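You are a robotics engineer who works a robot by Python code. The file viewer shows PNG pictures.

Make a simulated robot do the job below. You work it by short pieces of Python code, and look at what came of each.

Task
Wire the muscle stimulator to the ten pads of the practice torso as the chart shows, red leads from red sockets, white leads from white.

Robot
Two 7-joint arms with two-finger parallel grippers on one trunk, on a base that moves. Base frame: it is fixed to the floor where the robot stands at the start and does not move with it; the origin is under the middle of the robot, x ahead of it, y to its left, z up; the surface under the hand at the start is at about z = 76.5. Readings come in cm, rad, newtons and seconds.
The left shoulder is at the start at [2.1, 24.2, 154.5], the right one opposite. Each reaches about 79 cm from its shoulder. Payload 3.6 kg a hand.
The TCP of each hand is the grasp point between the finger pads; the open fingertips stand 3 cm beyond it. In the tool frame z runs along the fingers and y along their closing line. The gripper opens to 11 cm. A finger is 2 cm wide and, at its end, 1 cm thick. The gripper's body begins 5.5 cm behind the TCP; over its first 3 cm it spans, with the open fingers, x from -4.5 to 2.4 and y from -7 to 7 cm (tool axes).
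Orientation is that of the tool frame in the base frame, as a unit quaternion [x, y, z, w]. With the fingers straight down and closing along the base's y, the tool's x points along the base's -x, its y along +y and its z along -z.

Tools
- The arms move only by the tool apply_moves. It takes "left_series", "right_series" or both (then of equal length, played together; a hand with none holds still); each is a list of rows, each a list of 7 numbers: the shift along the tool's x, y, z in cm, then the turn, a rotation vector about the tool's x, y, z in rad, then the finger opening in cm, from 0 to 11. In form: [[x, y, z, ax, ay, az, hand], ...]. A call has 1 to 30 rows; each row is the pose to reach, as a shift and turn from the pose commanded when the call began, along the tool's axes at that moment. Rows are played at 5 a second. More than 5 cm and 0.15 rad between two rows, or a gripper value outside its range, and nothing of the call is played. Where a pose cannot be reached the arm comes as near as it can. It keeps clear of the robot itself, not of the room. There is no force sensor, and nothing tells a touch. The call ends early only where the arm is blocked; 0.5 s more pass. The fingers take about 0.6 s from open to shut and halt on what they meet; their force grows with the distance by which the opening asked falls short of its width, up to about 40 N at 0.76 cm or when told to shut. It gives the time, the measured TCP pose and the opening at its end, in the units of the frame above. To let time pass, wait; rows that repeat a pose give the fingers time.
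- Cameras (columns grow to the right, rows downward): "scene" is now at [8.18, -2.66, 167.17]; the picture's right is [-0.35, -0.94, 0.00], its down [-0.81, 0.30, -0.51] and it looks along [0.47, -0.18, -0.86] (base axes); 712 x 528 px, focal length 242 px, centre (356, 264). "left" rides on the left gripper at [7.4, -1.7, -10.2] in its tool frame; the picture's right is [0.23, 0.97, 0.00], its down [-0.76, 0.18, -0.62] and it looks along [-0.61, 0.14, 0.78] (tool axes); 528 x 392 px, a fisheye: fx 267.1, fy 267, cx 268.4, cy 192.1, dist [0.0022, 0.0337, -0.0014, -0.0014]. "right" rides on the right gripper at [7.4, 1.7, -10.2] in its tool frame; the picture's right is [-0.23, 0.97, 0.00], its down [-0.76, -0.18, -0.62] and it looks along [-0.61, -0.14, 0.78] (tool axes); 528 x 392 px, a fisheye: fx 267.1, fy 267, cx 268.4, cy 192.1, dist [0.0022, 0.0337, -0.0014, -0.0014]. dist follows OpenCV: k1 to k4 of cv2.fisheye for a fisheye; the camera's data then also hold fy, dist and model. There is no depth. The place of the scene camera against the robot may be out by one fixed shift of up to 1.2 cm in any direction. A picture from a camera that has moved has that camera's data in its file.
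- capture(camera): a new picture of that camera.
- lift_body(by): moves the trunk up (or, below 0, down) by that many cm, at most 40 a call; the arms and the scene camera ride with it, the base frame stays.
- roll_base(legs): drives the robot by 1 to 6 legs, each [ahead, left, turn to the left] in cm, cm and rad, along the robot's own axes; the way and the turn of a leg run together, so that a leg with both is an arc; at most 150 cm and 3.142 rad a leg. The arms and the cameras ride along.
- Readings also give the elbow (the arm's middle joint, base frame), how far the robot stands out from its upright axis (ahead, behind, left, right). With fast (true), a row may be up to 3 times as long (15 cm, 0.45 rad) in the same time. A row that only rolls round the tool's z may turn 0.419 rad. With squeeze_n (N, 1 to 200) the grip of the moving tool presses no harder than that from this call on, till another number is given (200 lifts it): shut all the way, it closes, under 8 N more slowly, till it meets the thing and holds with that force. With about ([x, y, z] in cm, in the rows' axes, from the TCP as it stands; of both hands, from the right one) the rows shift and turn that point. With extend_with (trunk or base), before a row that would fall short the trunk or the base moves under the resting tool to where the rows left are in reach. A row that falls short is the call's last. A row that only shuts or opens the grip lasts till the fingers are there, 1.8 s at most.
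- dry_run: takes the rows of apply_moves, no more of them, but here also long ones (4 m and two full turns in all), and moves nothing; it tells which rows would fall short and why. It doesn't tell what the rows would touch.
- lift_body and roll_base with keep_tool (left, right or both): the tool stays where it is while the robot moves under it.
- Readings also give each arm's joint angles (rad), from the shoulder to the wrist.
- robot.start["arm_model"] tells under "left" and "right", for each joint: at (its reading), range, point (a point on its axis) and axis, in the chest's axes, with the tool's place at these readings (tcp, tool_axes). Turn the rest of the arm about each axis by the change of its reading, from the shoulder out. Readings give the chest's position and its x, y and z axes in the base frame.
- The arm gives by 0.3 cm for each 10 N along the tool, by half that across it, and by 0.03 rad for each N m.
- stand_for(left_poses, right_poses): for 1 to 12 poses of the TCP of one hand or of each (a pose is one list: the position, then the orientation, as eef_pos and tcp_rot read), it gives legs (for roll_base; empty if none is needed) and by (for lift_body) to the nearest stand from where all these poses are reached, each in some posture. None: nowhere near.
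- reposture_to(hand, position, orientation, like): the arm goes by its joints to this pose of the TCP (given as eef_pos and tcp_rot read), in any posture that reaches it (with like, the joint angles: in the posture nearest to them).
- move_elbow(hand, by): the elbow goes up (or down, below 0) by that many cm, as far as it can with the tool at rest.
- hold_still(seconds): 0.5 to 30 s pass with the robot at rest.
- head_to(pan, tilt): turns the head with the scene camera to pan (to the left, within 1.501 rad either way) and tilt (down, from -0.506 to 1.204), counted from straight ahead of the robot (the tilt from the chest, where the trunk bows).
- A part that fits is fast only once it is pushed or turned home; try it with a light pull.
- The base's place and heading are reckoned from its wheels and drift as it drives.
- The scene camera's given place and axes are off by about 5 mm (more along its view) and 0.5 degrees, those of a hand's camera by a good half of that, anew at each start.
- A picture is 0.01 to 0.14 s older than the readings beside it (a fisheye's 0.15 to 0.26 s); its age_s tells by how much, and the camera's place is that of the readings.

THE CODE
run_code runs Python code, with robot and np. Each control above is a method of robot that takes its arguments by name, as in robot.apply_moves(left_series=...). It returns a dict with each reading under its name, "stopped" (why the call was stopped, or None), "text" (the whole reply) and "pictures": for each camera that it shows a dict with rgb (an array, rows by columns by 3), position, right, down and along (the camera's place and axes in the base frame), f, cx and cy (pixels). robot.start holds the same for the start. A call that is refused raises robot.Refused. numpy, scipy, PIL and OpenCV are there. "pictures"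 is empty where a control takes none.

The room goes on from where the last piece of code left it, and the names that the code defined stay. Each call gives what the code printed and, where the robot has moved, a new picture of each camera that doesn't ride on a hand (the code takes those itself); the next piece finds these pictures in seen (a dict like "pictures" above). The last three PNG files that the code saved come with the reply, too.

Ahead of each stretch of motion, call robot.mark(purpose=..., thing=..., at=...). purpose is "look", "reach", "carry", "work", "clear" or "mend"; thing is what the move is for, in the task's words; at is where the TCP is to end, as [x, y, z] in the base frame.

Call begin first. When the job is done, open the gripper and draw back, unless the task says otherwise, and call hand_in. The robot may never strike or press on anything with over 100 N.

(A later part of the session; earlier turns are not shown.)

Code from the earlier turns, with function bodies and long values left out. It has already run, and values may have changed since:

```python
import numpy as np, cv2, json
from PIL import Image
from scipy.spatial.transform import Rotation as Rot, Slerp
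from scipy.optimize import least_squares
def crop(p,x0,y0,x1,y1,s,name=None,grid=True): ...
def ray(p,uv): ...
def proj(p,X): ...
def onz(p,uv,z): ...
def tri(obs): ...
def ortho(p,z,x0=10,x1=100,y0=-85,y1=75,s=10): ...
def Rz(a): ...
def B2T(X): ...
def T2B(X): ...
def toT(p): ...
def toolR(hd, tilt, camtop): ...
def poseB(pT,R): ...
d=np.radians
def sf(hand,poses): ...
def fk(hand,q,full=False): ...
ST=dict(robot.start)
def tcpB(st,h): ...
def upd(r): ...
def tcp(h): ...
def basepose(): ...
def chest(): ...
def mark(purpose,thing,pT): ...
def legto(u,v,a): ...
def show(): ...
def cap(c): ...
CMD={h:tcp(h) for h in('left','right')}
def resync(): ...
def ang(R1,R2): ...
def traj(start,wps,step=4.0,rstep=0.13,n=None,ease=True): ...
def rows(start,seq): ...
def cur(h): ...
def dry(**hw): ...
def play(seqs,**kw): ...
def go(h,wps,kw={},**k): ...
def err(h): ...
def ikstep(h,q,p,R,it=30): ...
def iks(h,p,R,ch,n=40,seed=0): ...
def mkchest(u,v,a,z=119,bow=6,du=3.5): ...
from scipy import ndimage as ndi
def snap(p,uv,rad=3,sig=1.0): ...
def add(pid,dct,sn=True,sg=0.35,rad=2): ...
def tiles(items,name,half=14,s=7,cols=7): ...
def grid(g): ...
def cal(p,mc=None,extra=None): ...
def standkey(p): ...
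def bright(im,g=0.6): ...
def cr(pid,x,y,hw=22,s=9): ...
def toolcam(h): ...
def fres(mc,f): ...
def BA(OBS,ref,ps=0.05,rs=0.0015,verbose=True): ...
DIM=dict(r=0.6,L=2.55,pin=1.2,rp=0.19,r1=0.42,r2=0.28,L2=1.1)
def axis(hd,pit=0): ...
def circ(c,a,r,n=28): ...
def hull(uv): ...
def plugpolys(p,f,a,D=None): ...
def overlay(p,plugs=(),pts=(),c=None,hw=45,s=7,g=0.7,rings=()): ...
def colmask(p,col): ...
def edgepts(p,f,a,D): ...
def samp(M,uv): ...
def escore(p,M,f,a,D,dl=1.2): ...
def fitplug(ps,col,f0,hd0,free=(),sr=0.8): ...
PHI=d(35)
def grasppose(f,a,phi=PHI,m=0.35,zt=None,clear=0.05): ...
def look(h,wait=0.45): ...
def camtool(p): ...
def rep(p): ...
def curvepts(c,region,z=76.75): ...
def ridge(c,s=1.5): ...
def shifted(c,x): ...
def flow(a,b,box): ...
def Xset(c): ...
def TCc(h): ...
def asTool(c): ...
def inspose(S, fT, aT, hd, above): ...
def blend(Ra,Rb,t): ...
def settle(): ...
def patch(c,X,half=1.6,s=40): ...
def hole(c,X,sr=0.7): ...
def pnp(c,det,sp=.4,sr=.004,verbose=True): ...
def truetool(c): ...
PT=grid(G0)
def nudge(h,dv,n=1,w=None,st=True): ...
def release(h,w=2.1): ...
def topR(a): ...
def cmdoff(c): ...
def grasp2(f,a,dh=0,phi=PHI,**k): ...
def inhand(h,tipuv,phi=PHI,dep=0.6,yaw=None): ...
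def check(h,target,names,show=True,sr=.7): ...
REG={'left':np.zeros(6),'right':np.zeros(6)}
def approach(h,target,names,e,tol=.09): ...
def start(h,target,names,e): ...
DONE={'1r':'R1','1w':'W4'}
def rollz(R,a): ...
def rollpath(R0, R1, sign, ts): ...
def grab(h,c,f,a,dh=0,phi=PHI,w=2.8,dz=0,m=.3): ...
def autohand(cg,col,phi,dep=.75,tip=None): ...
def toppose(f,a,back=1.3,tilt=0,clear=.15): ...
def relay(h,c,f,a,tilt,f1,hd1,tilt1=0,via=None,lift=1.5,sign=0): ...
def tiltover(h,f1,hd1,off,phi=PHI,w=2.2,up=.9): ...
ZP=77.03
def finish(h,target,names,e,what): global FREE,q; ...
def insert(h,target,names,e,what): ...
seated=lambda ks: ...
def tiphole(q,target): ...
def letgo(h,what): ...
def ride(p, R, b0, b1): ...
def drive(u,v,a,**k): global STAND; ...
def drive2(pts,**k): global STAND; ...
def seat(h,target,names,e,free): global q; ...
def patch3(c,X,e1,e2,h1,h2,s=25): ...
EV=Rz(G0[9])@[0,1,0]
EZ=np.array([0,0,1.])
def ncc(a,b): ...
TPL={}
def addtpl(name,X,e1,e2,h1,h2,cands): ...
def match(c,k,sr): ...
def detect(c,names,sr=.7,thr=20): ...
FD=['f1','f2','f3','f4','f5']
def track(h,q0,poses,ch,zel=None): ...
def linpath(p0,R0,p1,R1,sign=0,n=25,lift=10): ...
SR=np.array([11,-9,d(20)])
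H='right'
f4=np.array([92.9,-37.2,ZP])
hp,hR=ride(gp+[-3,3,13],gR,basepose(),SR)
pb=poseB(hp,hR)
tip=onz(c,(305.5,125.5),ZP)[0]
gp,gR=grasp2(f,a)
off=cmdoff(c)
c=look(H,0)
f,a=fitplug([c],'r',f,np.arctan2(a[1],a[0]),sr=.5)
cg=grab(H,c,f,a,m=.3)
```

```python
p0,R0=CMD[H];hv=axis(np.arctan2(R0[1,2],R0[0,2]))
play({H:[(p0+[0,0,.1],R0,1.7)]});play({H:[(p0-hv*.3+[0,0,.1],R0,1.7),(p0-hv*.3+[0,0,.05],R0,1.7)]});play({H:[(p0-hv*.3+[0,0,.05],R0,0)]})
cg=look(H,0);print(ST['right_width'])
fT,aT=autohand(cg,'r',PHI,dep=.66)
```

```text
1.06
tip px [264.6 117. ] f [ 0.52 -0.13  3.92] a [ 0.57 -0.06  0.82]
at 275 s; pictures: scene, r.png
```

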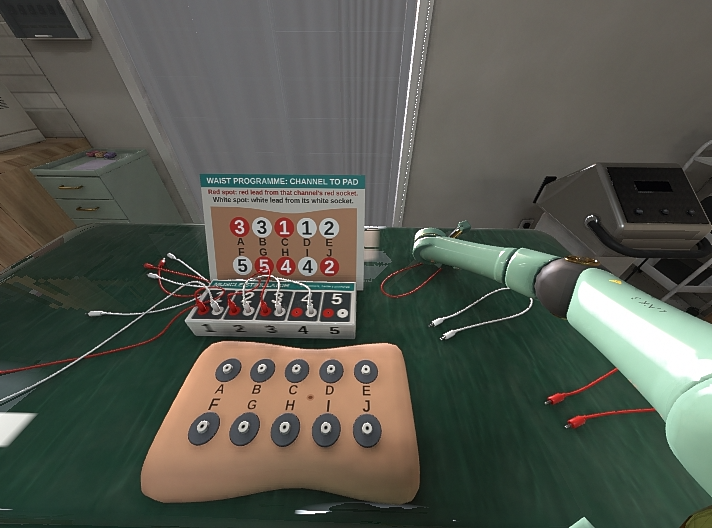

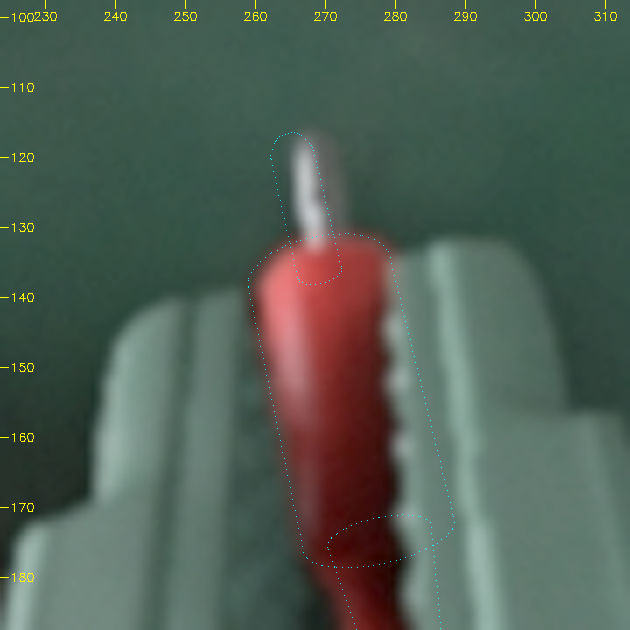

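```python
fT,aT=inhand(H,(267.8,117.6),PHI,.66);print(fT,aT)
PADS=list('ABCDEFGHIJ')
def register(names=PADS+FD,sr=1.5):
    global DRIFT
    s=look('scene',0);c0=s
    det=detect(s,[k for k in names if k in PADS],sr=sr,thr=10)
    ks=list(det);X=np.array([PT[k] for k in ks]);uv=np.array([det[k] for k in ks]);cc=np.array([55,10,0.])
    T=lambda x,X:(X-cc)@Rz(x[2]).T+cc+[x[0],x[1],0]
    r=least_squares(lambda x:(proj(s,T(x,X))-uv).ravel()/.3,np.zeros(3),loss='cauchy')
    print('drift',r.x[:2],np.degrees(r.x[2]).round(2),dict(zip(ks,np.linalg.norm(proj(s,T(r.x,X))-uv,axis=1).round(1).tolist())))
    DRIFT=r.x;return s
def odo(X): cc=np.array([55,10,0.]);return (np.array(X)-cc)@Rz(DRIFT[2]).T+cc+[DRIFT[0],DRIFT[1],0]
def setreg(h,k):
    X=PT[k]-[14,0,0];REG[h][:]=0;REG[h][:3]=X-odo(X);REG[h][5]=-DRIFT[2]
s=register()
ip,iR=inspose(odo(PT['4r']),fT,aT,DRIFT[2]+d(3),2.3);p0,R0=CMD[H];setreg(H,'4r')
Rs,ro=rollpath(R0,iR,1,[.15,.6]);print(ro)
seq=traj(cur(H),[(p0+[-1,1,5],R0,0),(np.array([81,-29,91.]),Rs[0],0),(np.array([73,-15,97.]),Rs[1],0),(ip+[4,-3,8.5],iR,0),(ip+[-1.2,0,5],iR,0),(ip+[-1.8,0,.2],iR,0)],step=4,rstep=.14)
print(len(seq),dry(right=seq[:30]))
```

```text
[ 0.47 -0.02  3.85] [ 0.57 -0.01  0.82]
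drift [-0.11 -0.88] -1.33 {'A': 0.1, 'B': 0.0, 'C': 0.0, 'D': 0.1, 'E': 0.2, 'F': 0.3, 'G': 0.2, 'H': 0.1, 'I': 0.1, 'J': 0.1}
2.44463901199497
25 every row is in reach
at 275 s; pictures: scene
```

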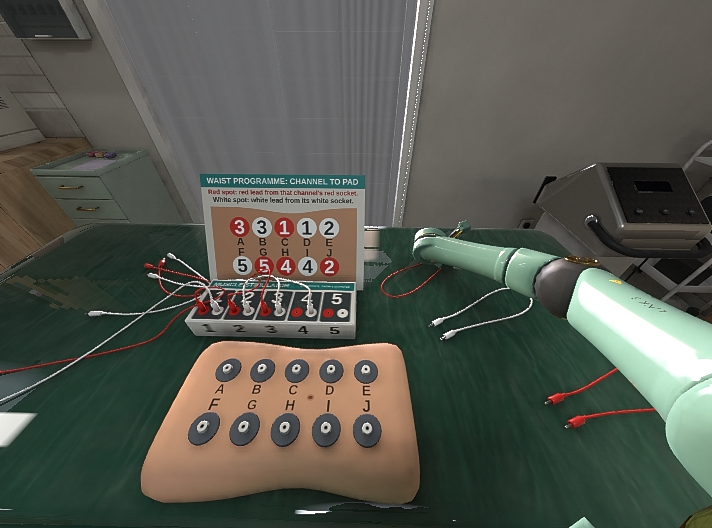

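```python
mark('carry','red lead to socket 4 red',ip)
play({H:seq});settle();err(H)
NM=FD+['5r','5w']
e,q=check(H,'4r',NM+['4r'],sr=1.0)
```

```text
right at [61.63  7.27 89.67] err [ 0.01 -0.14 -0.04] rot [ 0.01  0.03 -0.01] w 1.05 q [ 1.63  0.19 -1.56  1.79  1.59 -2.2   2.63] elb [ 58.38 -21.24 105.53]
pnp ['f1', 'f2', 'f3', 'f4', 'f5', '5r', '5w', '4r'] shift [ 0.05 -0.03 -0.08] [0.03 0.04 0.04] res [0.07 0.05 0.32 0.13 0.1  0.09 0.08 0.5 ]
tip-hole [-1.82 -0.17  2.52] axis [-0.  0. -1.]
at 282 s; pictures: scene, l.png
```

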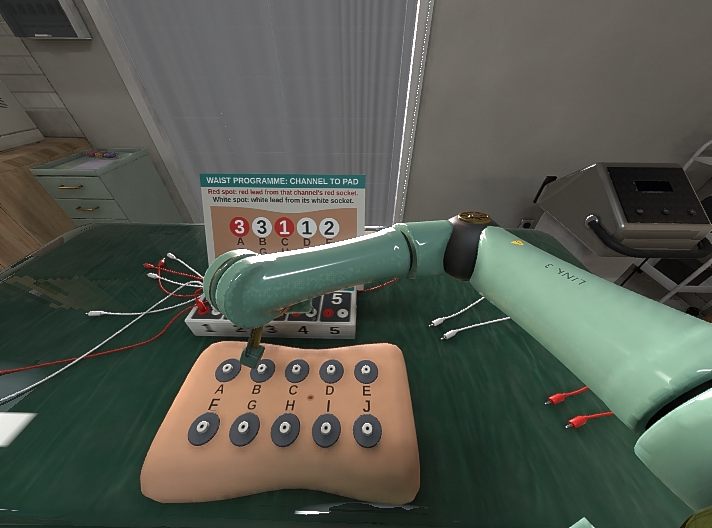

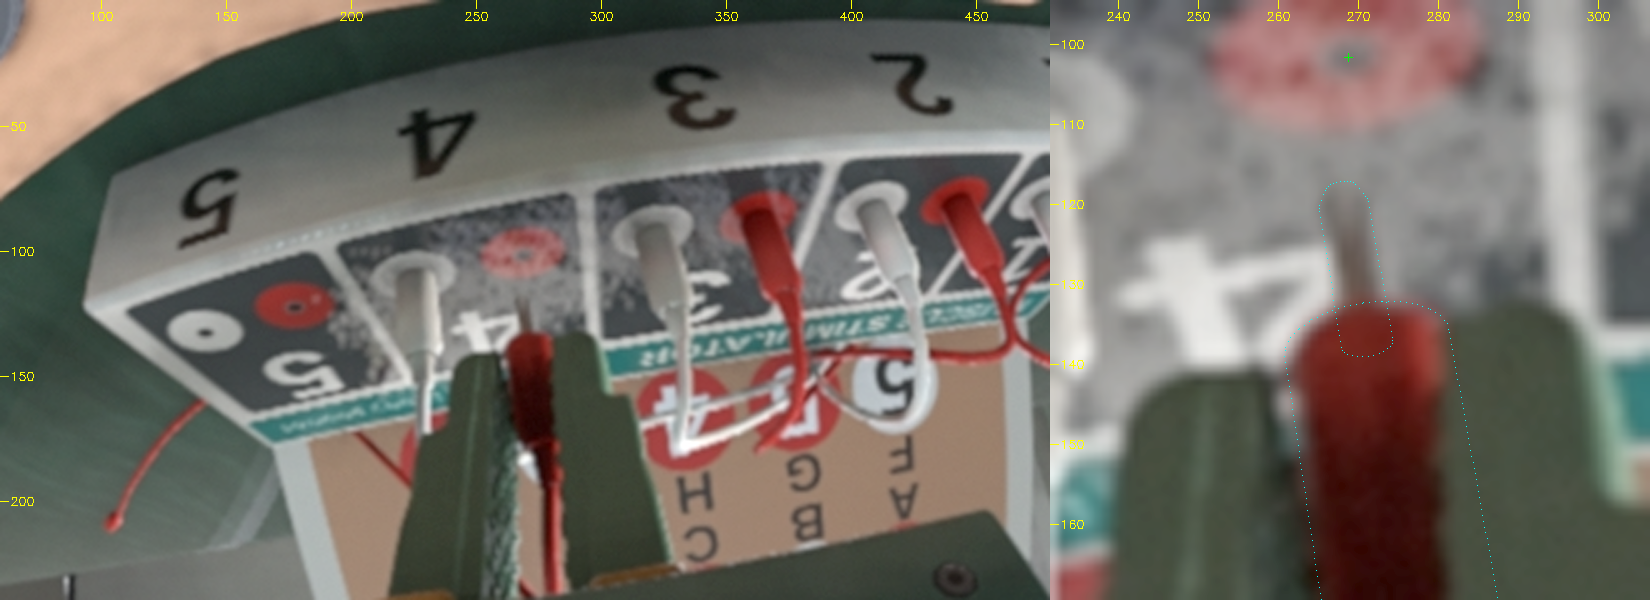

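```python
fT,aT=inhand(H,(267.7,118.2),PHI,.66);e=tiphole(q,'4r')
e,ok=insert(H,'4r',NM,e,'red plug into socket 4 red');err(H)
```

```text
pnp ['f2', 'f3', 'f4', 'f5', '5r', '5w'] shift [-0.1   0.05 -0.01] [ 0.18  0.07 -0.03] res [0.04 0.23 0.23 0.1  0.06 0.1 ]
tip-hole [0.09 0.21 0.28] axis [-0. -0. -1.]
pnp ['f2', 'f3', 'f4', 'f5', '5r', '5w'] shift [ 0.08 -0.02  0.06] [0.15 0.06 0.01] res [0.06 0.21 0.26 0.03 0.02 0.13]
tip-hole [ 0.02 -0.07  0.23] axis [ 0. -0. -1.]
pnp ['f2', 'f3', 'f4', 'f5', '5r', '5w'] shift [-0.06 -0.05  0.03] [ 0.09  0.05 -0.05] res [0.07 0.23 0.21 0.11 0.04 0.09]
tip-hole [-0.11  0.   -0.56] axis [-0. -0. -1.]
pnp ['f2', 'f3', 'f4', 'f5', '5r', '5w'] shift [0.02 0.01 0.01] [0.12 0.07 0.03] res [0.05 0.25 0.25 0.12 0.1  0.04]
tip-hole [-0.09  0.01 -1.28] axis [ 0.01 -0.   -1.  ]
pressed: depth -1.33 give 0.88
pnp ['f2', 'f3', 'f4', 'f5', '5r', '5w'] shift [-0.    0.02  0.04] [ 0.03  0.04 -0.04] res [0.11 0.26 0.2  0.09 0.03 0.11]
tip-hole [-0.09  0.01 -1.28] axis [-0.01 -0.   -1.  ]
pulled: depth -1.33 give -0.12
HOLDS
right at [63.28  7.43 85.81] err [ 0.05 -0.02 -0.18] rot [-0.09  0.52  0.01] w 1.05 q [ 1.54  0.2  -1.56  1.7   1.44 -2.09  2.5 ] elb [ 57.74 -21.53 102.54]
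at 288 s; pictures: scene, l.png
```

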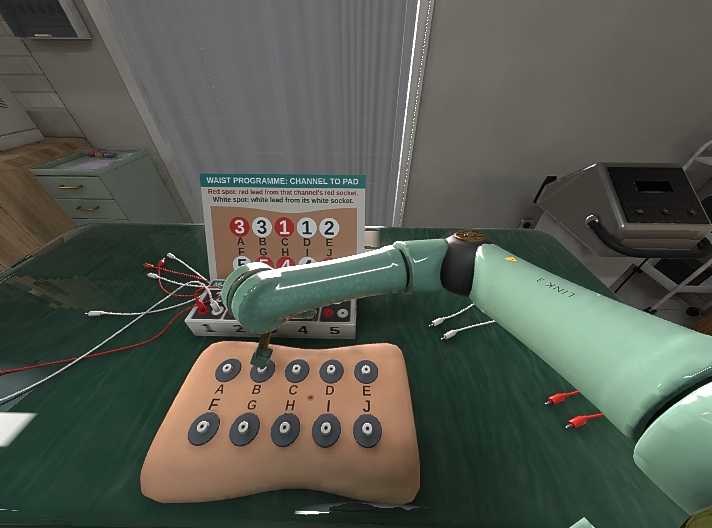

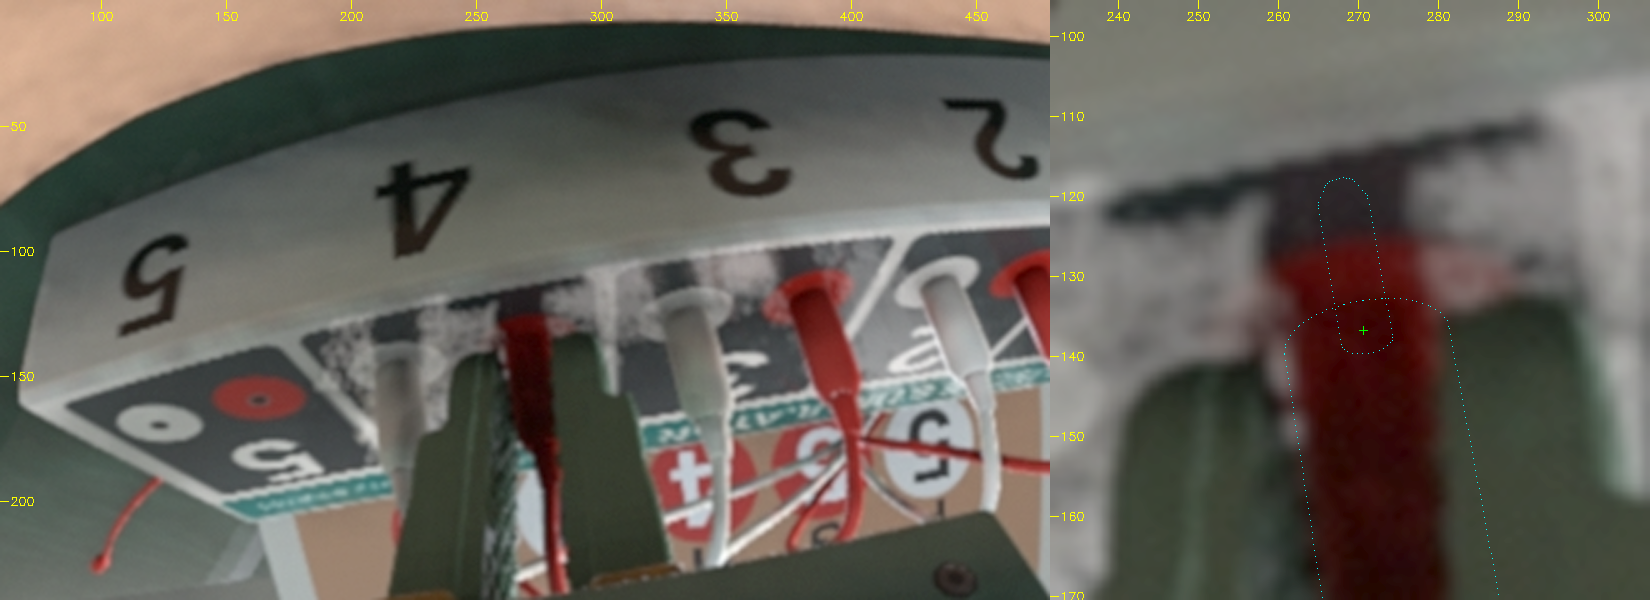

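```python
DONE['4r']='R4'
tips=onz(s,[(429,326.5),(440,339.5),(442,319.5),(455.5,332.5)],ZP);print(tips)
a=tips[0]-tips[2];a/=np.linalg.norm(a);f=tips[0]-a*1.42;print(np.degrees(np.arctan2(a[1],a[0])))
gp,gR=grasp2(f,a,d(-10));hov=gp+[.5,-1,5.5]
p0,R0,wp,hv=letgo(H,'red plug in socket 4 red')
seq=traj(cur(H),wp+[(p0-hv*3.5+[0,-1,11],blend(R0,gR,.08),2.5),(np.array([62,-12,96.]),blend(R0,gR,.55),3),(hov+[0,0,3],blend(R0,gR,.95),3.1),(hov,gR,3.1)],step=3.6,rstep=.13)
txt=dry(right=seq+traj(seq[-1],[(gp,gR,3)]));print(len(seq),txt)
if 'every' in txt:
    mark('reach','plug of the white lead on the right',gp)
    play({H:seq});settle();err(H)
    c=look(H,0)
    f,a=fitplug([c],'w',f,np.arctan2(a[1],a[0]),sr=1.2)
    Image.fromarray(np.hstack([bright(crop(c,60,0,480,240,2.5),.8),overlay(c,[(f,a)],hw=50,s=6)])).save('l.png')
```

```text
[[ 64.92 -23.04  77.03]
 [ 61.44 -24.71  77.03]
 [ 66.91 -26.68  77.03]
 [ 63.25 -28.79  77.03]]
118.74480423383918
19 every row is in reach
right at [ 67.37 -28.39  84.26] err [-0.06 -0.06 -0.22] rot [-0.13 -0.13 -0.2 ] w 3.04 q [ 0.98  1.28 -1.02  1.45  2.84 -1.54  1.88] elb [ 46.38 -53.07 103.44]
plug [ 65.47 -24.09  77.03] hd 118.1 pit 0.0 score 0.81 {}
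at 294 s; pictures: scene, l.png
```

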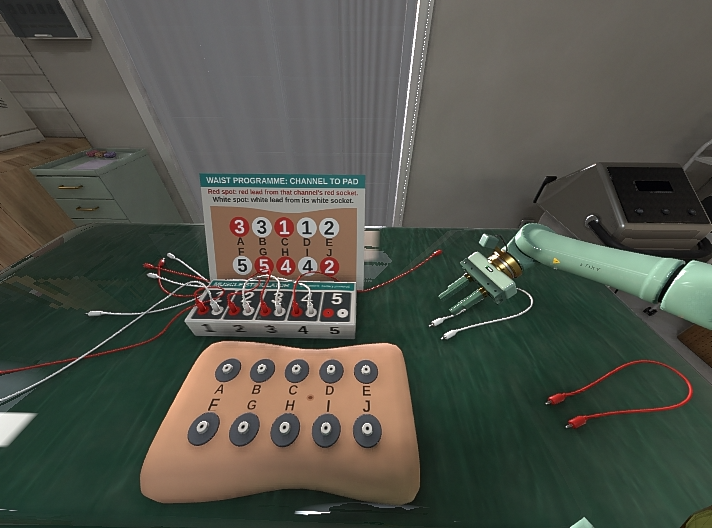

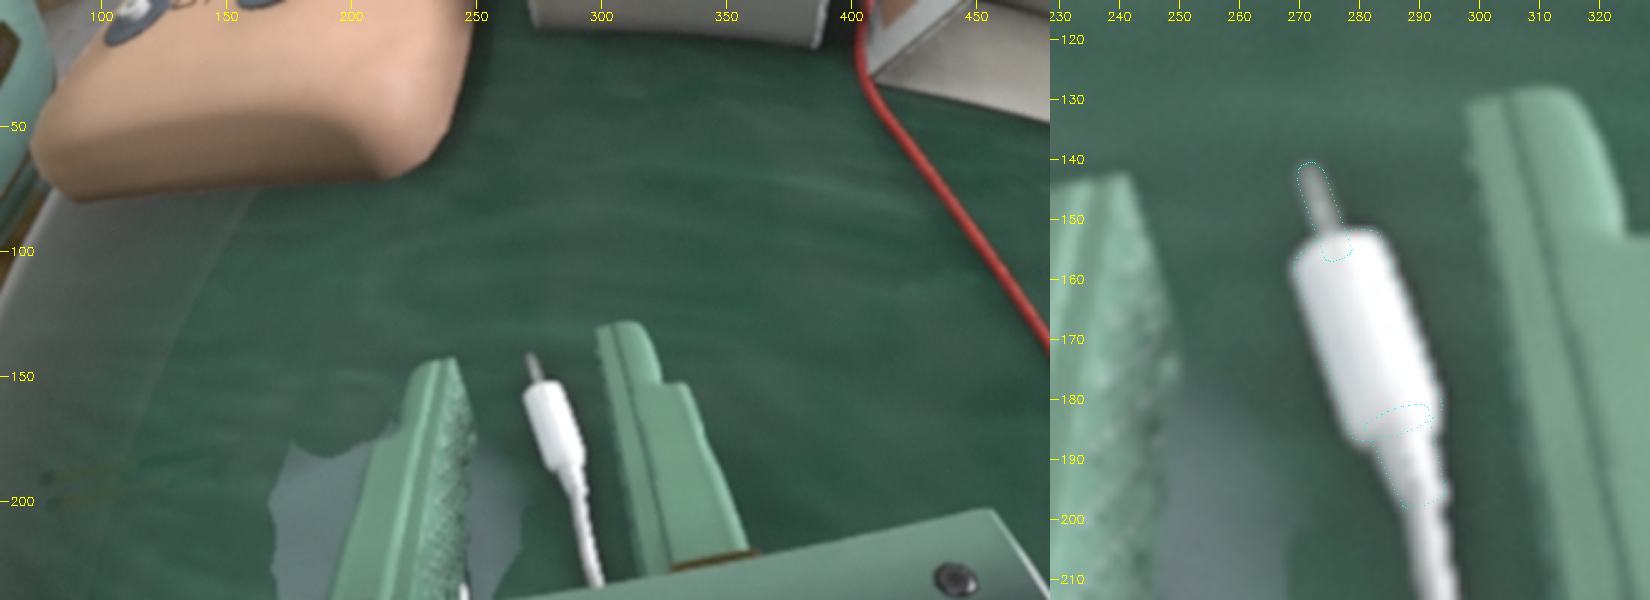

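```python
cg=grab(H,c,f,a,dh=d(-9),m=.42)
fT,aT=autohand(cg,'w',PHI,dep=.6)
```

```text
dz [-0.02 -0.02  0.33] w 1.05
corner [ 66.22 -25.46  76.71]
tip px [266.9 121. ] f [ 0.31 -0.07  3.72] a [ 0.57 -0.04  0.82]
at 296 s; pictures: scene, r.png
```

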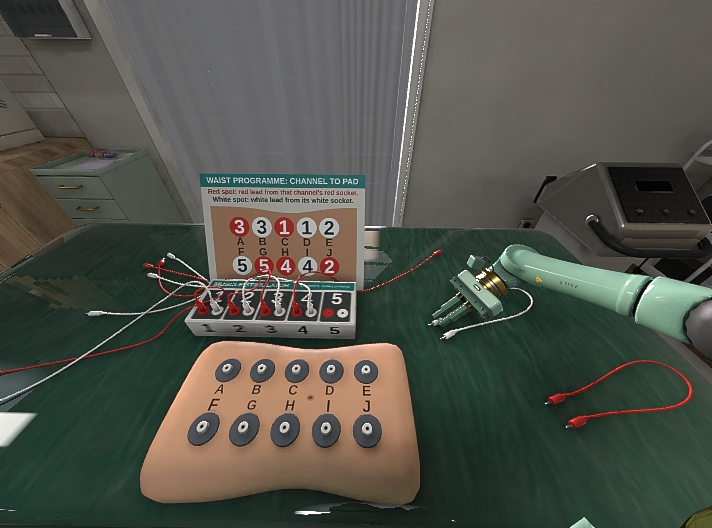

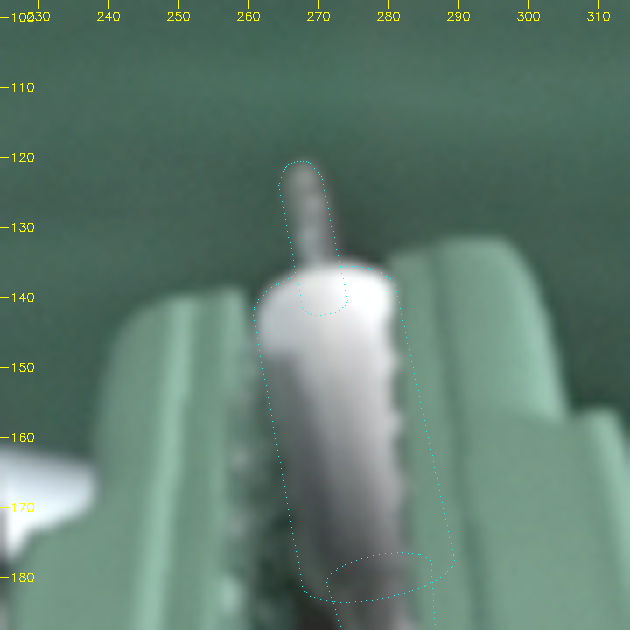

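```python
fT,aT=inhand(H,(267.2,121.6),PHI,.64)
ip,iR=inspose(odo(PT['5w']),fT,aT,d(-8),2.3);p0,R0=CMD[H];setreg(H,'5w')
seq=traj(cur(H),[(p0+[0,1,5],blend(R0,iR,.05),0),(np.array([66,-15,92.]),blend(R0,iR,.55),0),(ip+[1,-1,4],iR,0),(ip+[-.5,0,.2],iR,0)],step=3.4,rstep=.13)
txt=dry(right=seq);print(len(seq),txt)
if 'every' in txt:
    mark('carry','white lead to socket 5 white',ip)
    play({H:seq});settle();err(H)
    NM=FD+['5r']
    e,q=check(H,'5w',NM+['5w'],sr=1.0)
    Image.fromarray(overlay(q,seated(['3w','4r','4w']),c=(395,100),hw=65,s=7,g=.6)).save('r.png')
```

```text
18 every row is in reach
right at [62.49 -2.56 89.47] err [-0.08 -0.05  0.03] rot [ 0.1  -0.03  0.09] w 1.04 q [ 1.61  0.46 -1.57  2.06  1.67 -2.31  2.85] elb [ 59.16 -29.7  105.27]
pnp ['f5', '5r', '5w'] shift [-0.02  0.1   0.03] [ 0.19  0.   -0.15] res [0.2  0.39 0.15]
tip-hole [-0.63 -0.08  2.53] axis [ 0.  0. -1.]
at 300 s; pictures: scene, l.png, r.png
```

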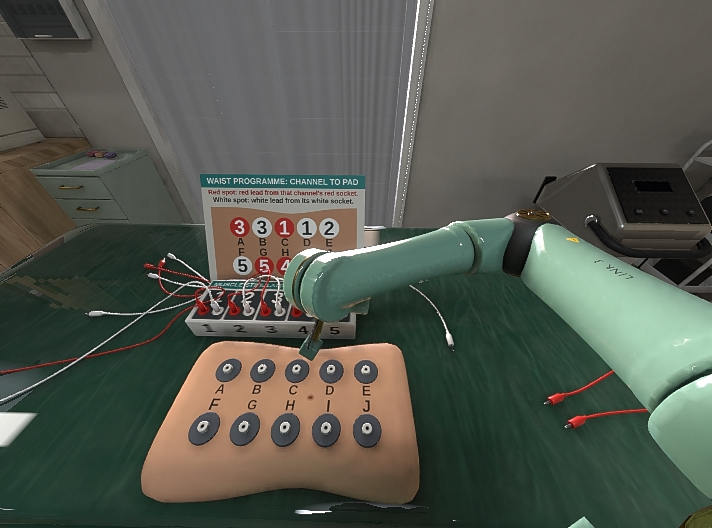

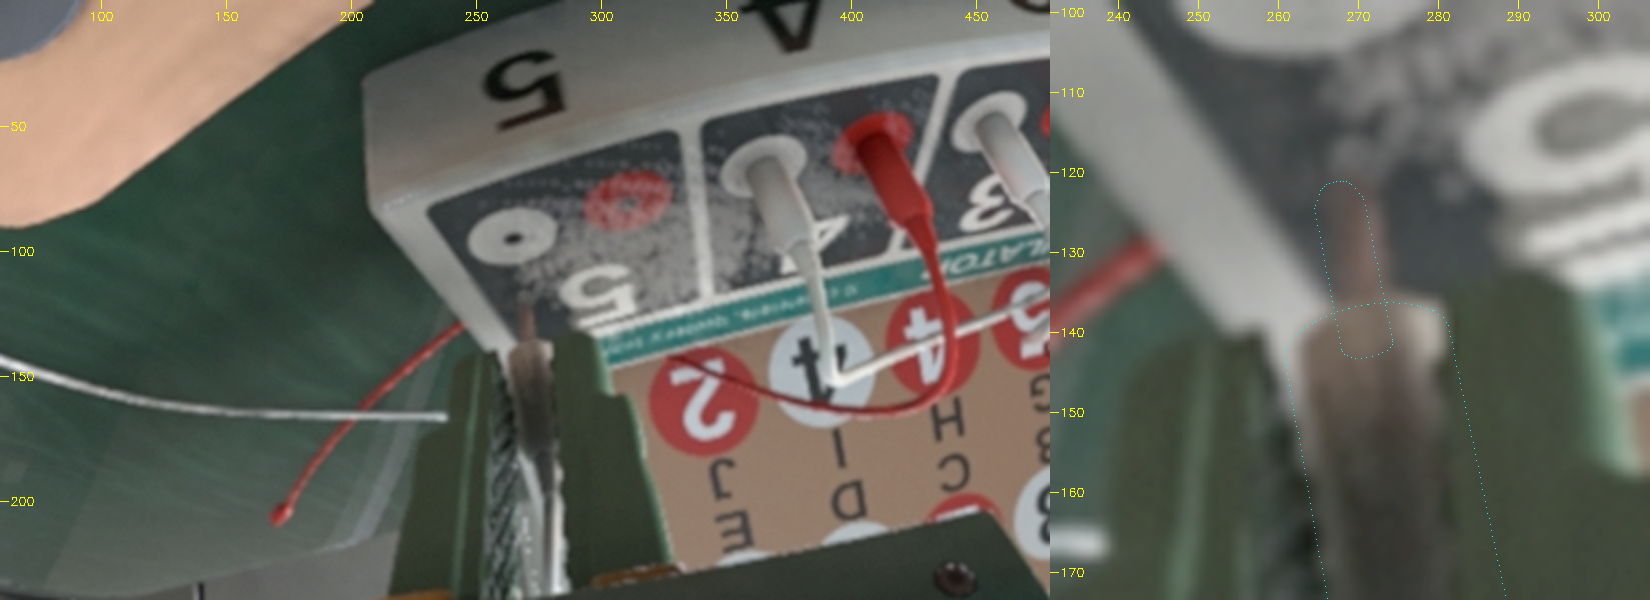

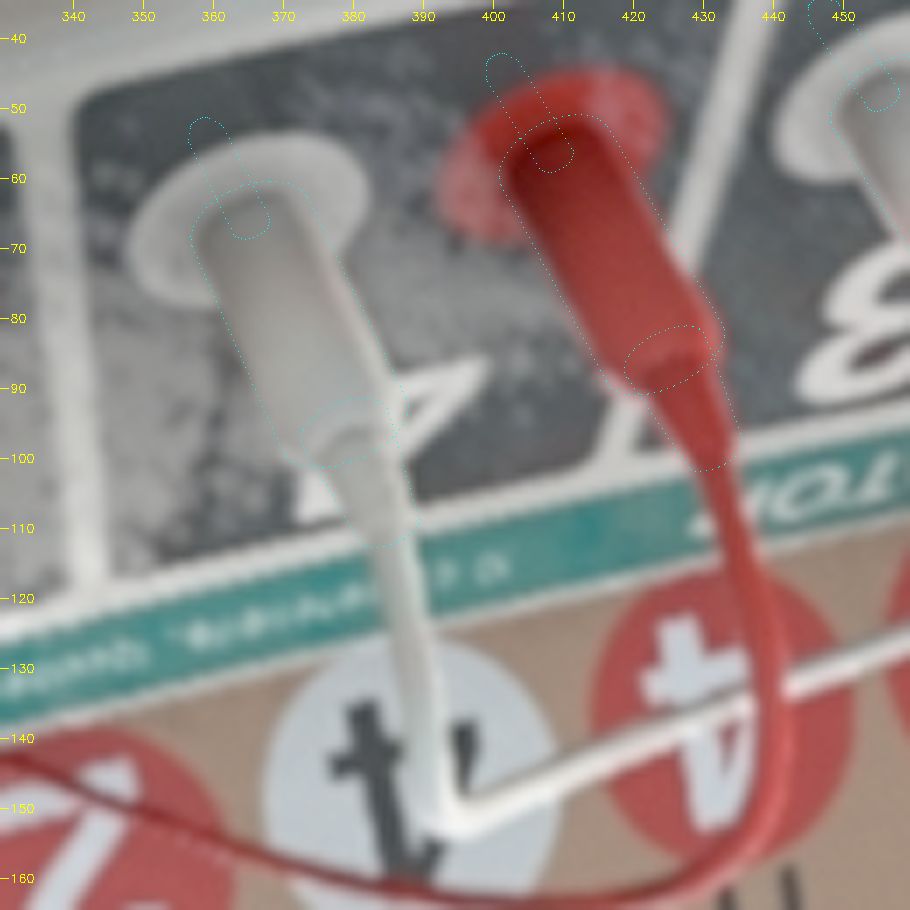

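```python
def approach(h,target,names,e,tol=.1):
    global q
    t,R=truetool(q);aw=R@aT;Q=Rot.from_rotvec(np.cross(aw,[0,0,-1.])).as_matrix()
    p0,R0=CMD[h];R1=Q@R0;k=fT+DIM['pin']*aT
    dv=-e+[0,0,.3]+R0@k-R1@k
    play({h:traj(cur(h),[(p0+dv*[.9,.9,.6],R1,0),(p0+dv,R1,0)],n=3)});settle()
    e,q=check(h,target,names)
    for _ in range(2):
        if np.hypot(*e[:2])<.24:break
        nudge(h,-e+[0,0,.22]);e,q=check(h,target,names)
    return e,q
fT,aT=inhand(H,(269.6,121.6),PHI,.64);e=tiphole(q,'5w');print(aT,e)
e,ok=insert(H,'5w',FD+['5r','n5'],e,'white plug into socket 5 white');err(H)
```

```text
[0.57 0.01 0.82] [-0.61  0.06  2.57]
pnp ['f5'] shift [ 0.   -0.01  0.  ] [-0. -0. -0.] res [0.]
tip-hole [0.21 0.02 0.31] axis [ 0. -0. -1.]
pnp ['f5'] shift [-0.13 -0.05 -0.11] [-0.    0.02 -0.  ] res [0.]
tip-hole [0.   0.06 0.17] axis [ 0.03 -0.   -1.  ]
NOT IN
right at [63.02 -2.38 86.95] err [ 0.02 -0.02  0.74] rot [ 0.12 -1.45  0.01] w 1.04 q [ 1.55  0.43 -1.59  1.99  1.61 -2.33  2.83] elb [ 58.91 -28.85 103.72]
at 304 s; pictures: scene, l.png
```

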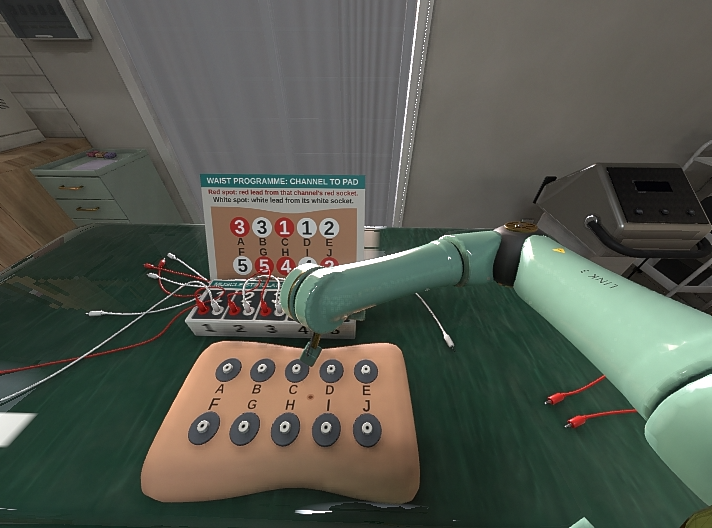

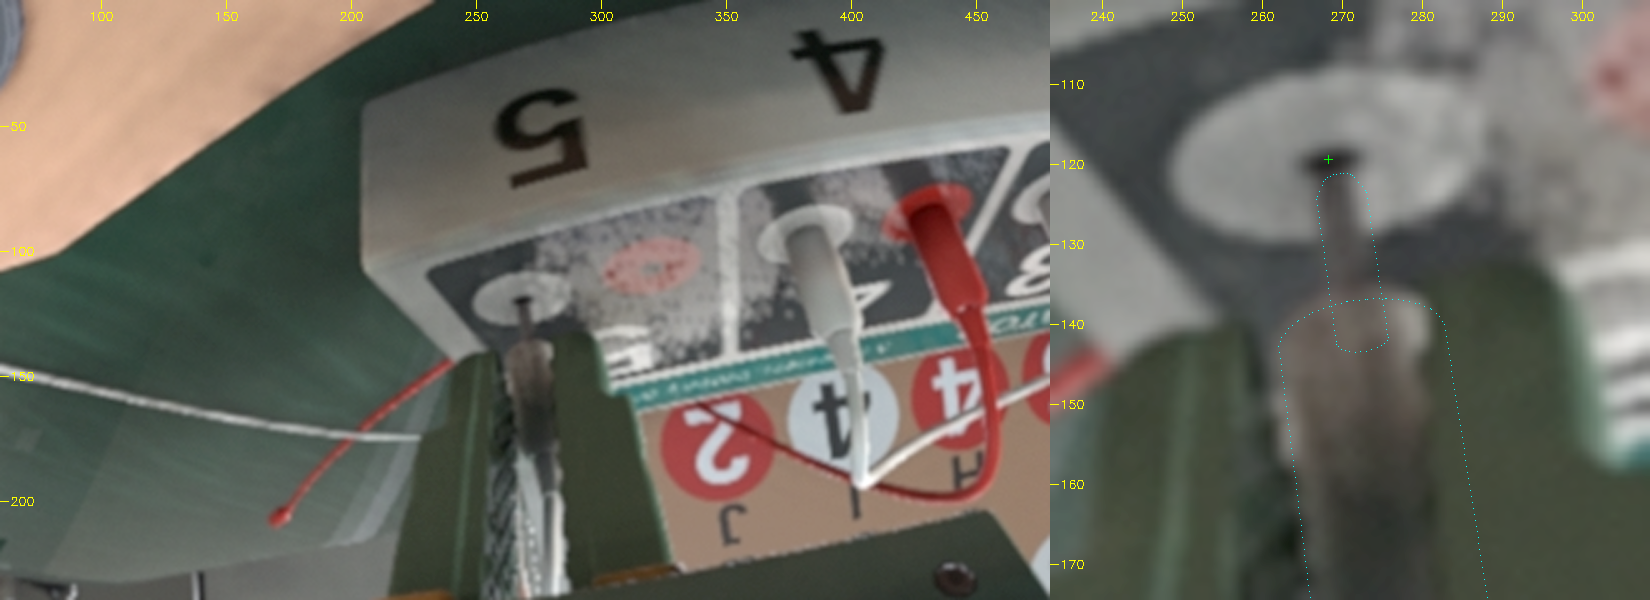

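```python
mark('mend','white plug, stopped on the rim of socket 5 white',CMD[H][0]+[0,0,1.1])
qblock=q
nudge(H,[0,0,1.15],n=2)
def hp(im,s=12):
    g=np.log(im.mean(-1).astype(np.float32)+8);return g-ndi.gaussian_filter(g,s*2,mode='nearest')
def match(c,k,sr):
    T_,e1,e2,h1,h2=TPL[k];im,ok=patch3(c,PT[k],e1,e2,h1+sr,h2+sr)
    if not patch3(c,PT[k],e1,e2,h1*.85,h2*.85)[1]: return None,0
    gr=lambda g:ndi.gaussian_laplace(np.log(g.mean(-1).astype(np.float32)+8),3.5,mode='nearest')
    Rr=cv2.matchTemplate(gr(im),gr(T_)[5:-5,5:-5],cv2.TM_CCOEFF_NORMED)
    i,j=np.unravel_index(Rr.argmax(),Rr.shape)
    if i in(0,Rr.shape[0]-1) or j in(0,Rr.shape[1]-1): return None,0
    pk=lambda a,b,c_:0.5*(a-c_)/min(a-2*b+c_,-1e-9)
    di=(i+pk(Rr[i-1,j],Rr[i,j],Rr[i+1,j])-(Rr.shape[0]-1)/2)/25;dj=(j+pk(Rr[i,j-1],Rr[i,j],Rr[i,j+1])-(Rr.shape[1]-1)/2)/25
    return proj(c,PT[k]+di*e1+dj*e2)[0],Rr[i,j]
c=shifted(look(H,0),REG[H])
for k in FD+['n5']:
    m_=match(c,k,.7);print(k,proj(c,PT[k])[0],m_)
Image.fromarray(np.hstack([bright(crop(c,150,0,528,240,2.5),.8),overlay(asTool(c),[(fT,aT)],c=(270,140),hw=37.5,s=8)[:600,:600]])).save('l.png')
```

```text
f1 [618.04  11.64] (None, 0)
f2 [565.34   8.08] (None, 0)
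f3 [490.91   8.5 ] (None, 0)
f4 [390.11  18.31] (array([392.26,  14.9 ]), np.float32(0.91831577))
f5 [272.37  44.16] (array([273.58,  40.39]), np.float32(0.95332325))
n5 [304.07 139.23] (array([306.13, 136.54]), np.float32(0.5366965))
at 305 s; pictures: scene, l.png
```

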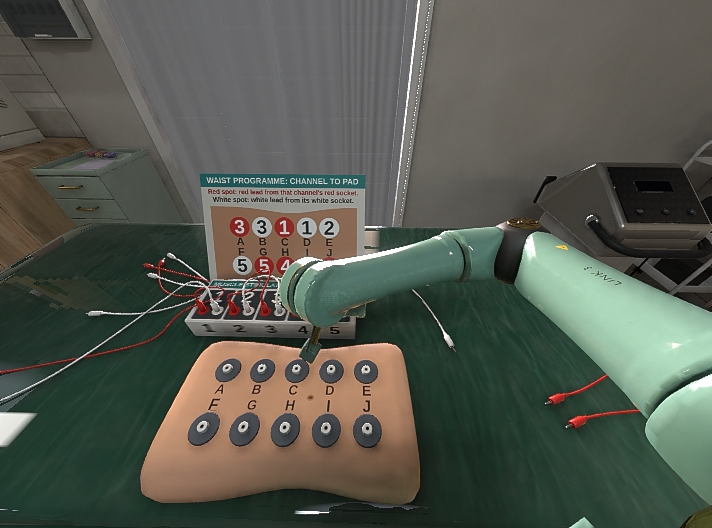

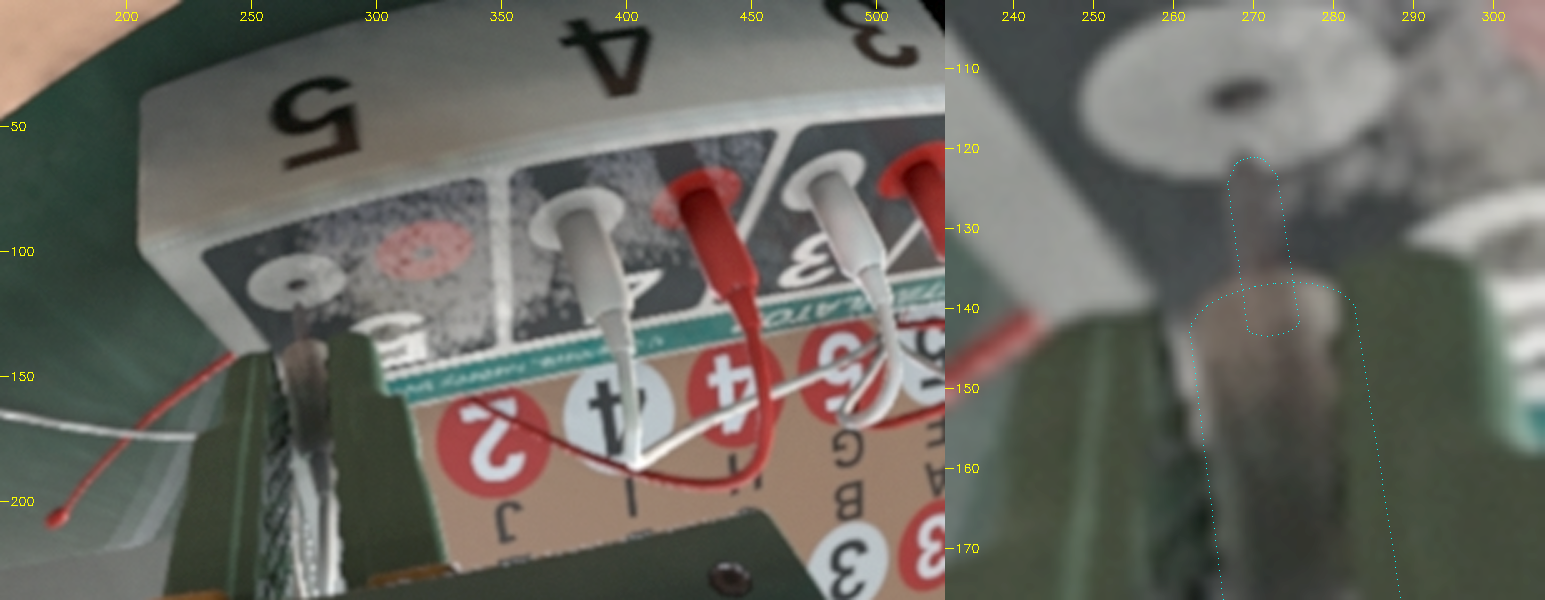

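```python
NM=FD
qb=pnp(qblock,detect(qblock,FD));qn=pnp(c,detect(c,FD+['5w']))
for dep in (.64,.55,.45,.35):
    fT,aT=inhand(H,(269.0,120.8),PHI,dep);print(dep,tiphole(qb,'5w'),tiphole(qn,'5w'))
```

```text
pnp ['f4', 'f5'] shift [ 0.06 -0.01 -0.07] [-0.01  0.    0.  ] res [0.01 0.01]
pnp ['f4', 'f5', '5w'] shift [ 0.18 -0.14  0.06] [-0.08 -0.03  0.04] res [0.07 0.07 0.05]
0.64 [0.06 0.02 0.04] [ 0.06 -0.02  0.5 ]
0.55 [ 0.15 -0.   -0.01] [ 0.14 -0.04  0.45]
0.45 [ 0.25 -0.03 -0.07] [ 0.24 -0.07  0.38]
0.35 [ 0.35 -0.05 -0.13] [ 0.34 -0.09  0.32]
at 305 s; pictures: none, as the robot has not moved
```

```python
fT,aT=inhand(H,(269.0,120.8),d(32.5),.6);print(tiphole(qb,'5w'))
q=qn;REG[H][:3]+=qn['position']-c['position'];e=tiphole(q,'5w');print(e)
Image.fromarray(overlay(asTool(c),[(fT,aT)],c=(270,150),hw=45,s=7)).save('r.png')
t,R=truetool(q);Q=Rot.from_rotvec(np.cross(R@aT,[0,0,-1.])).as_matrix();p0,R0=CMD[H];k=fT+DIM['pin']*aT
play({H:[(p0-e+[0,0,.25]+R0@k-Q@R0@k,Q@R0,0)]});settle()
e,q=check(H,'5w',NM)
```

```text
[ 0.23 -0.02 -0.06]
[ 0.22 -0.06  0.4 ]
pnp ['f5'] shift [-0.04  0.04 -0.04] [0.   0.01 0.  ] res [0.]
tip-hole [0.1  0.02 0.16] axis [ 0.  0. -1.]
at 306 s; pictures: scene, r.png, l.png
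```

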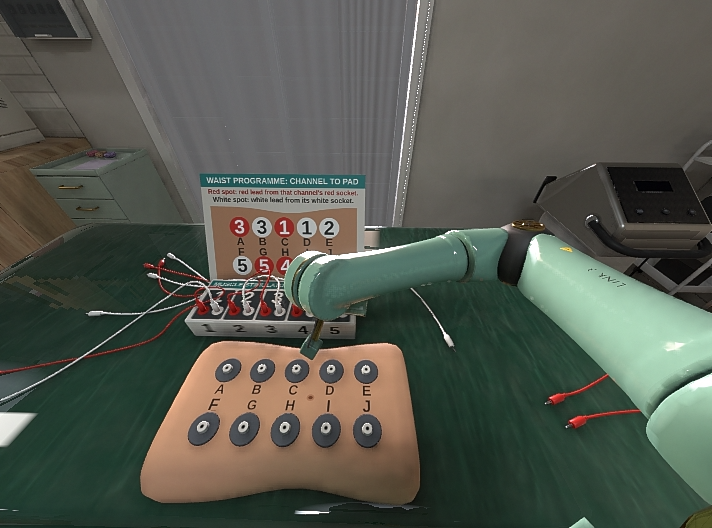

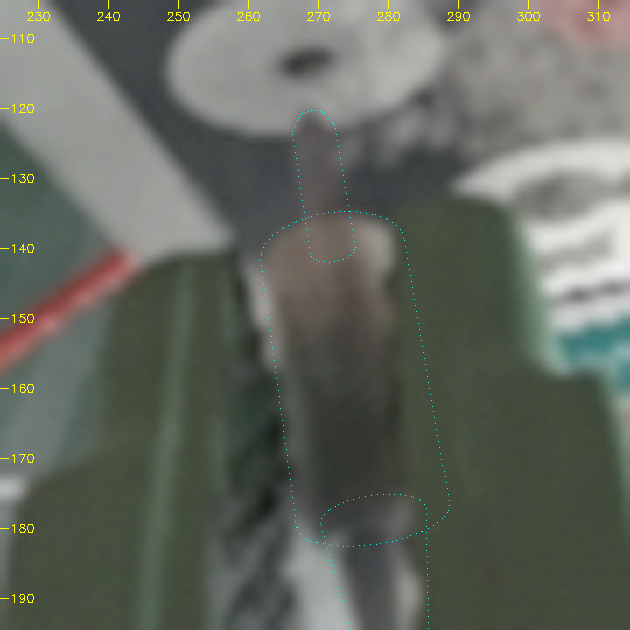

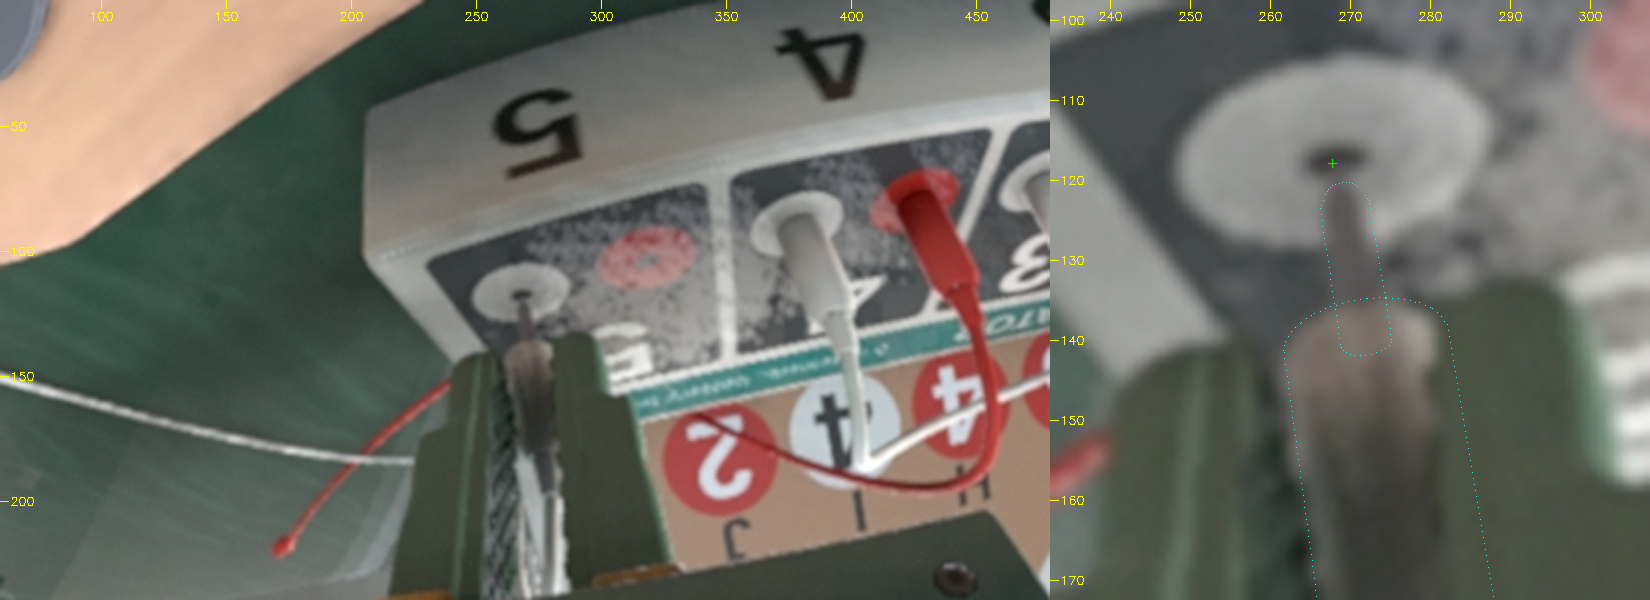

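```python
print(match(q,'f4',.7),proj(q,PT['f4']))
def detect(c,names,sr=.7,thr=20):
    out={};H_,W_=c['rgb'].shape[:2]
    for k in names:
        uv=proj(c,PT[k])[0]
        if not(6<uv[0]<W_-6 and 6<uv[1]<H_-6):continue
        if k in TPL:
            q_,sc=match(c,k,sr)
            if sc>.68: out[k]=q_
        else:
            q_,sc=hole(c,PT[k],sr)
            if sc>thr: out[k]=q_
    return out
e,q=check(H,'5w',FD,False)
Image.fromarray(np.hstack([patch3(q,PT['f4'],EZ,EV,2.4,2.1,50)[0][::-1,::-1],patch3(qb,PT['f4'],EZ,EV,2.4,2.1,50)[0][::-1,::-1]])).save('r.png')
```

```text
(array([388.03,  17.7 ]), np.float32(0.9840532)) [[388.47  17.61]]
pnp ['f4', 'f5'] shift [-0.04  0.01  0.05] [0. 0. 0.] res [0. 0.]
tip-hole [0.06 0.03 0.21] axis [ 0.  0. -1.]
at 306 s; pictures: r.png
```

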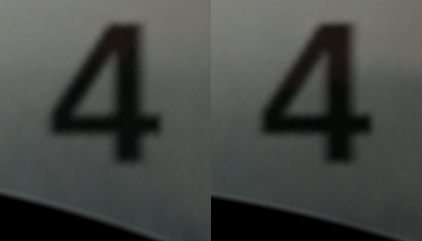

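```python
def match(c,k,sr):
    T_,e1,e2,h1,h2=TPL[k];im,ok=patch3(c,PT[k],e1,e2,h1+sr,h2+sr)
    if not patch3(c,PT[k],e1,e2,h1*.6,h2*.6)[1]: return None,0
    gr=lambda g:ndi.gaussian_laplace(np.log(g.mean(-1).astype(np.float32)+8),3.5,mode='nearest')
    im=im.copy();bad=(im.max(-1)<3)
    if bad.any(): bad=ndi.binary_dilation(bad,iterations=4);idx=ndi.distance_transform_edt(bad,return_distances=False,return_indices=True);im=im[tuple(idx)]
    Rr=cv2.matchTemplate(gr(im),gr(T_)[5:-5,5:-5],cv2.TM_CCOEFF_NORMED)
    i,j=np.unravel_index(Rr.argmax(),Rr.shape)
    if i in(0,Rr.shape[0]-1) or j in(0,Rr.shape[1]-1): return None,0
    pk=lambda a,b,c_:0.5*(a-c_)/min(a-2*b+c_,-1e-9)
    di=(i+pk(Rr[i-1,j],Rr[i,j],Rr[i+1,j])-(Rr.shape[0]-1)/2)/25;dj=(j+pk(Rr[i,j-1],Rr[i,j],Rr[i,j+1])-(Rr.shape[1]-1)/2)/25
    return proj(c,PT[k]+di*e1+dj*e2)[0],Rr[i,j]
e,ok=finish(H,'5w',FD,e,'white plug into socket 5 white');err(H)
```

```text
pnp ['f3', 'f4', 'f5'] shift [-0.07  0.02 -0.01] [0.13 0.   0.05] res [0.15 0.23 0.1 ]
tip-hole [-0.03  0.02 -0.47] axis [ 0.    0.01 -1.  ]
pnp ['f3', 'f4', 'f5'] shift [ 0.05  0.02 -0.07] [ 0.13  0.   -0.  ] res [0.13 0.2  0.08]
tip-hole [-0.04  0.03 -1.37] axis [ 0.02  0.   -1.  ]
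pressed: depth -1.4 give 0.84
pnp ['f3', 'f4', 'f5'] shift [ 0.08 -0.01  0.03] [ 0.17 -0.01  0.02] res [0.15 0.23 0.09]
tip-hole [-0.06  0.03 -1.36] axis [-0.    0.01 -1.  ]
pulled: depth -1.4 give -0.11
HOLDS
right at [63.05 -2.51 85.81] err [ 0.12 -0.08 -0.04] rot [0.31 0.1  0.24] w 1.04 q [ 1.52  0.46 -1.55  1.98  1.58 -2.25  2.75] elb [ 58.55 -29.72 102.49]
at 311 s; pictures: scene, l.png
```

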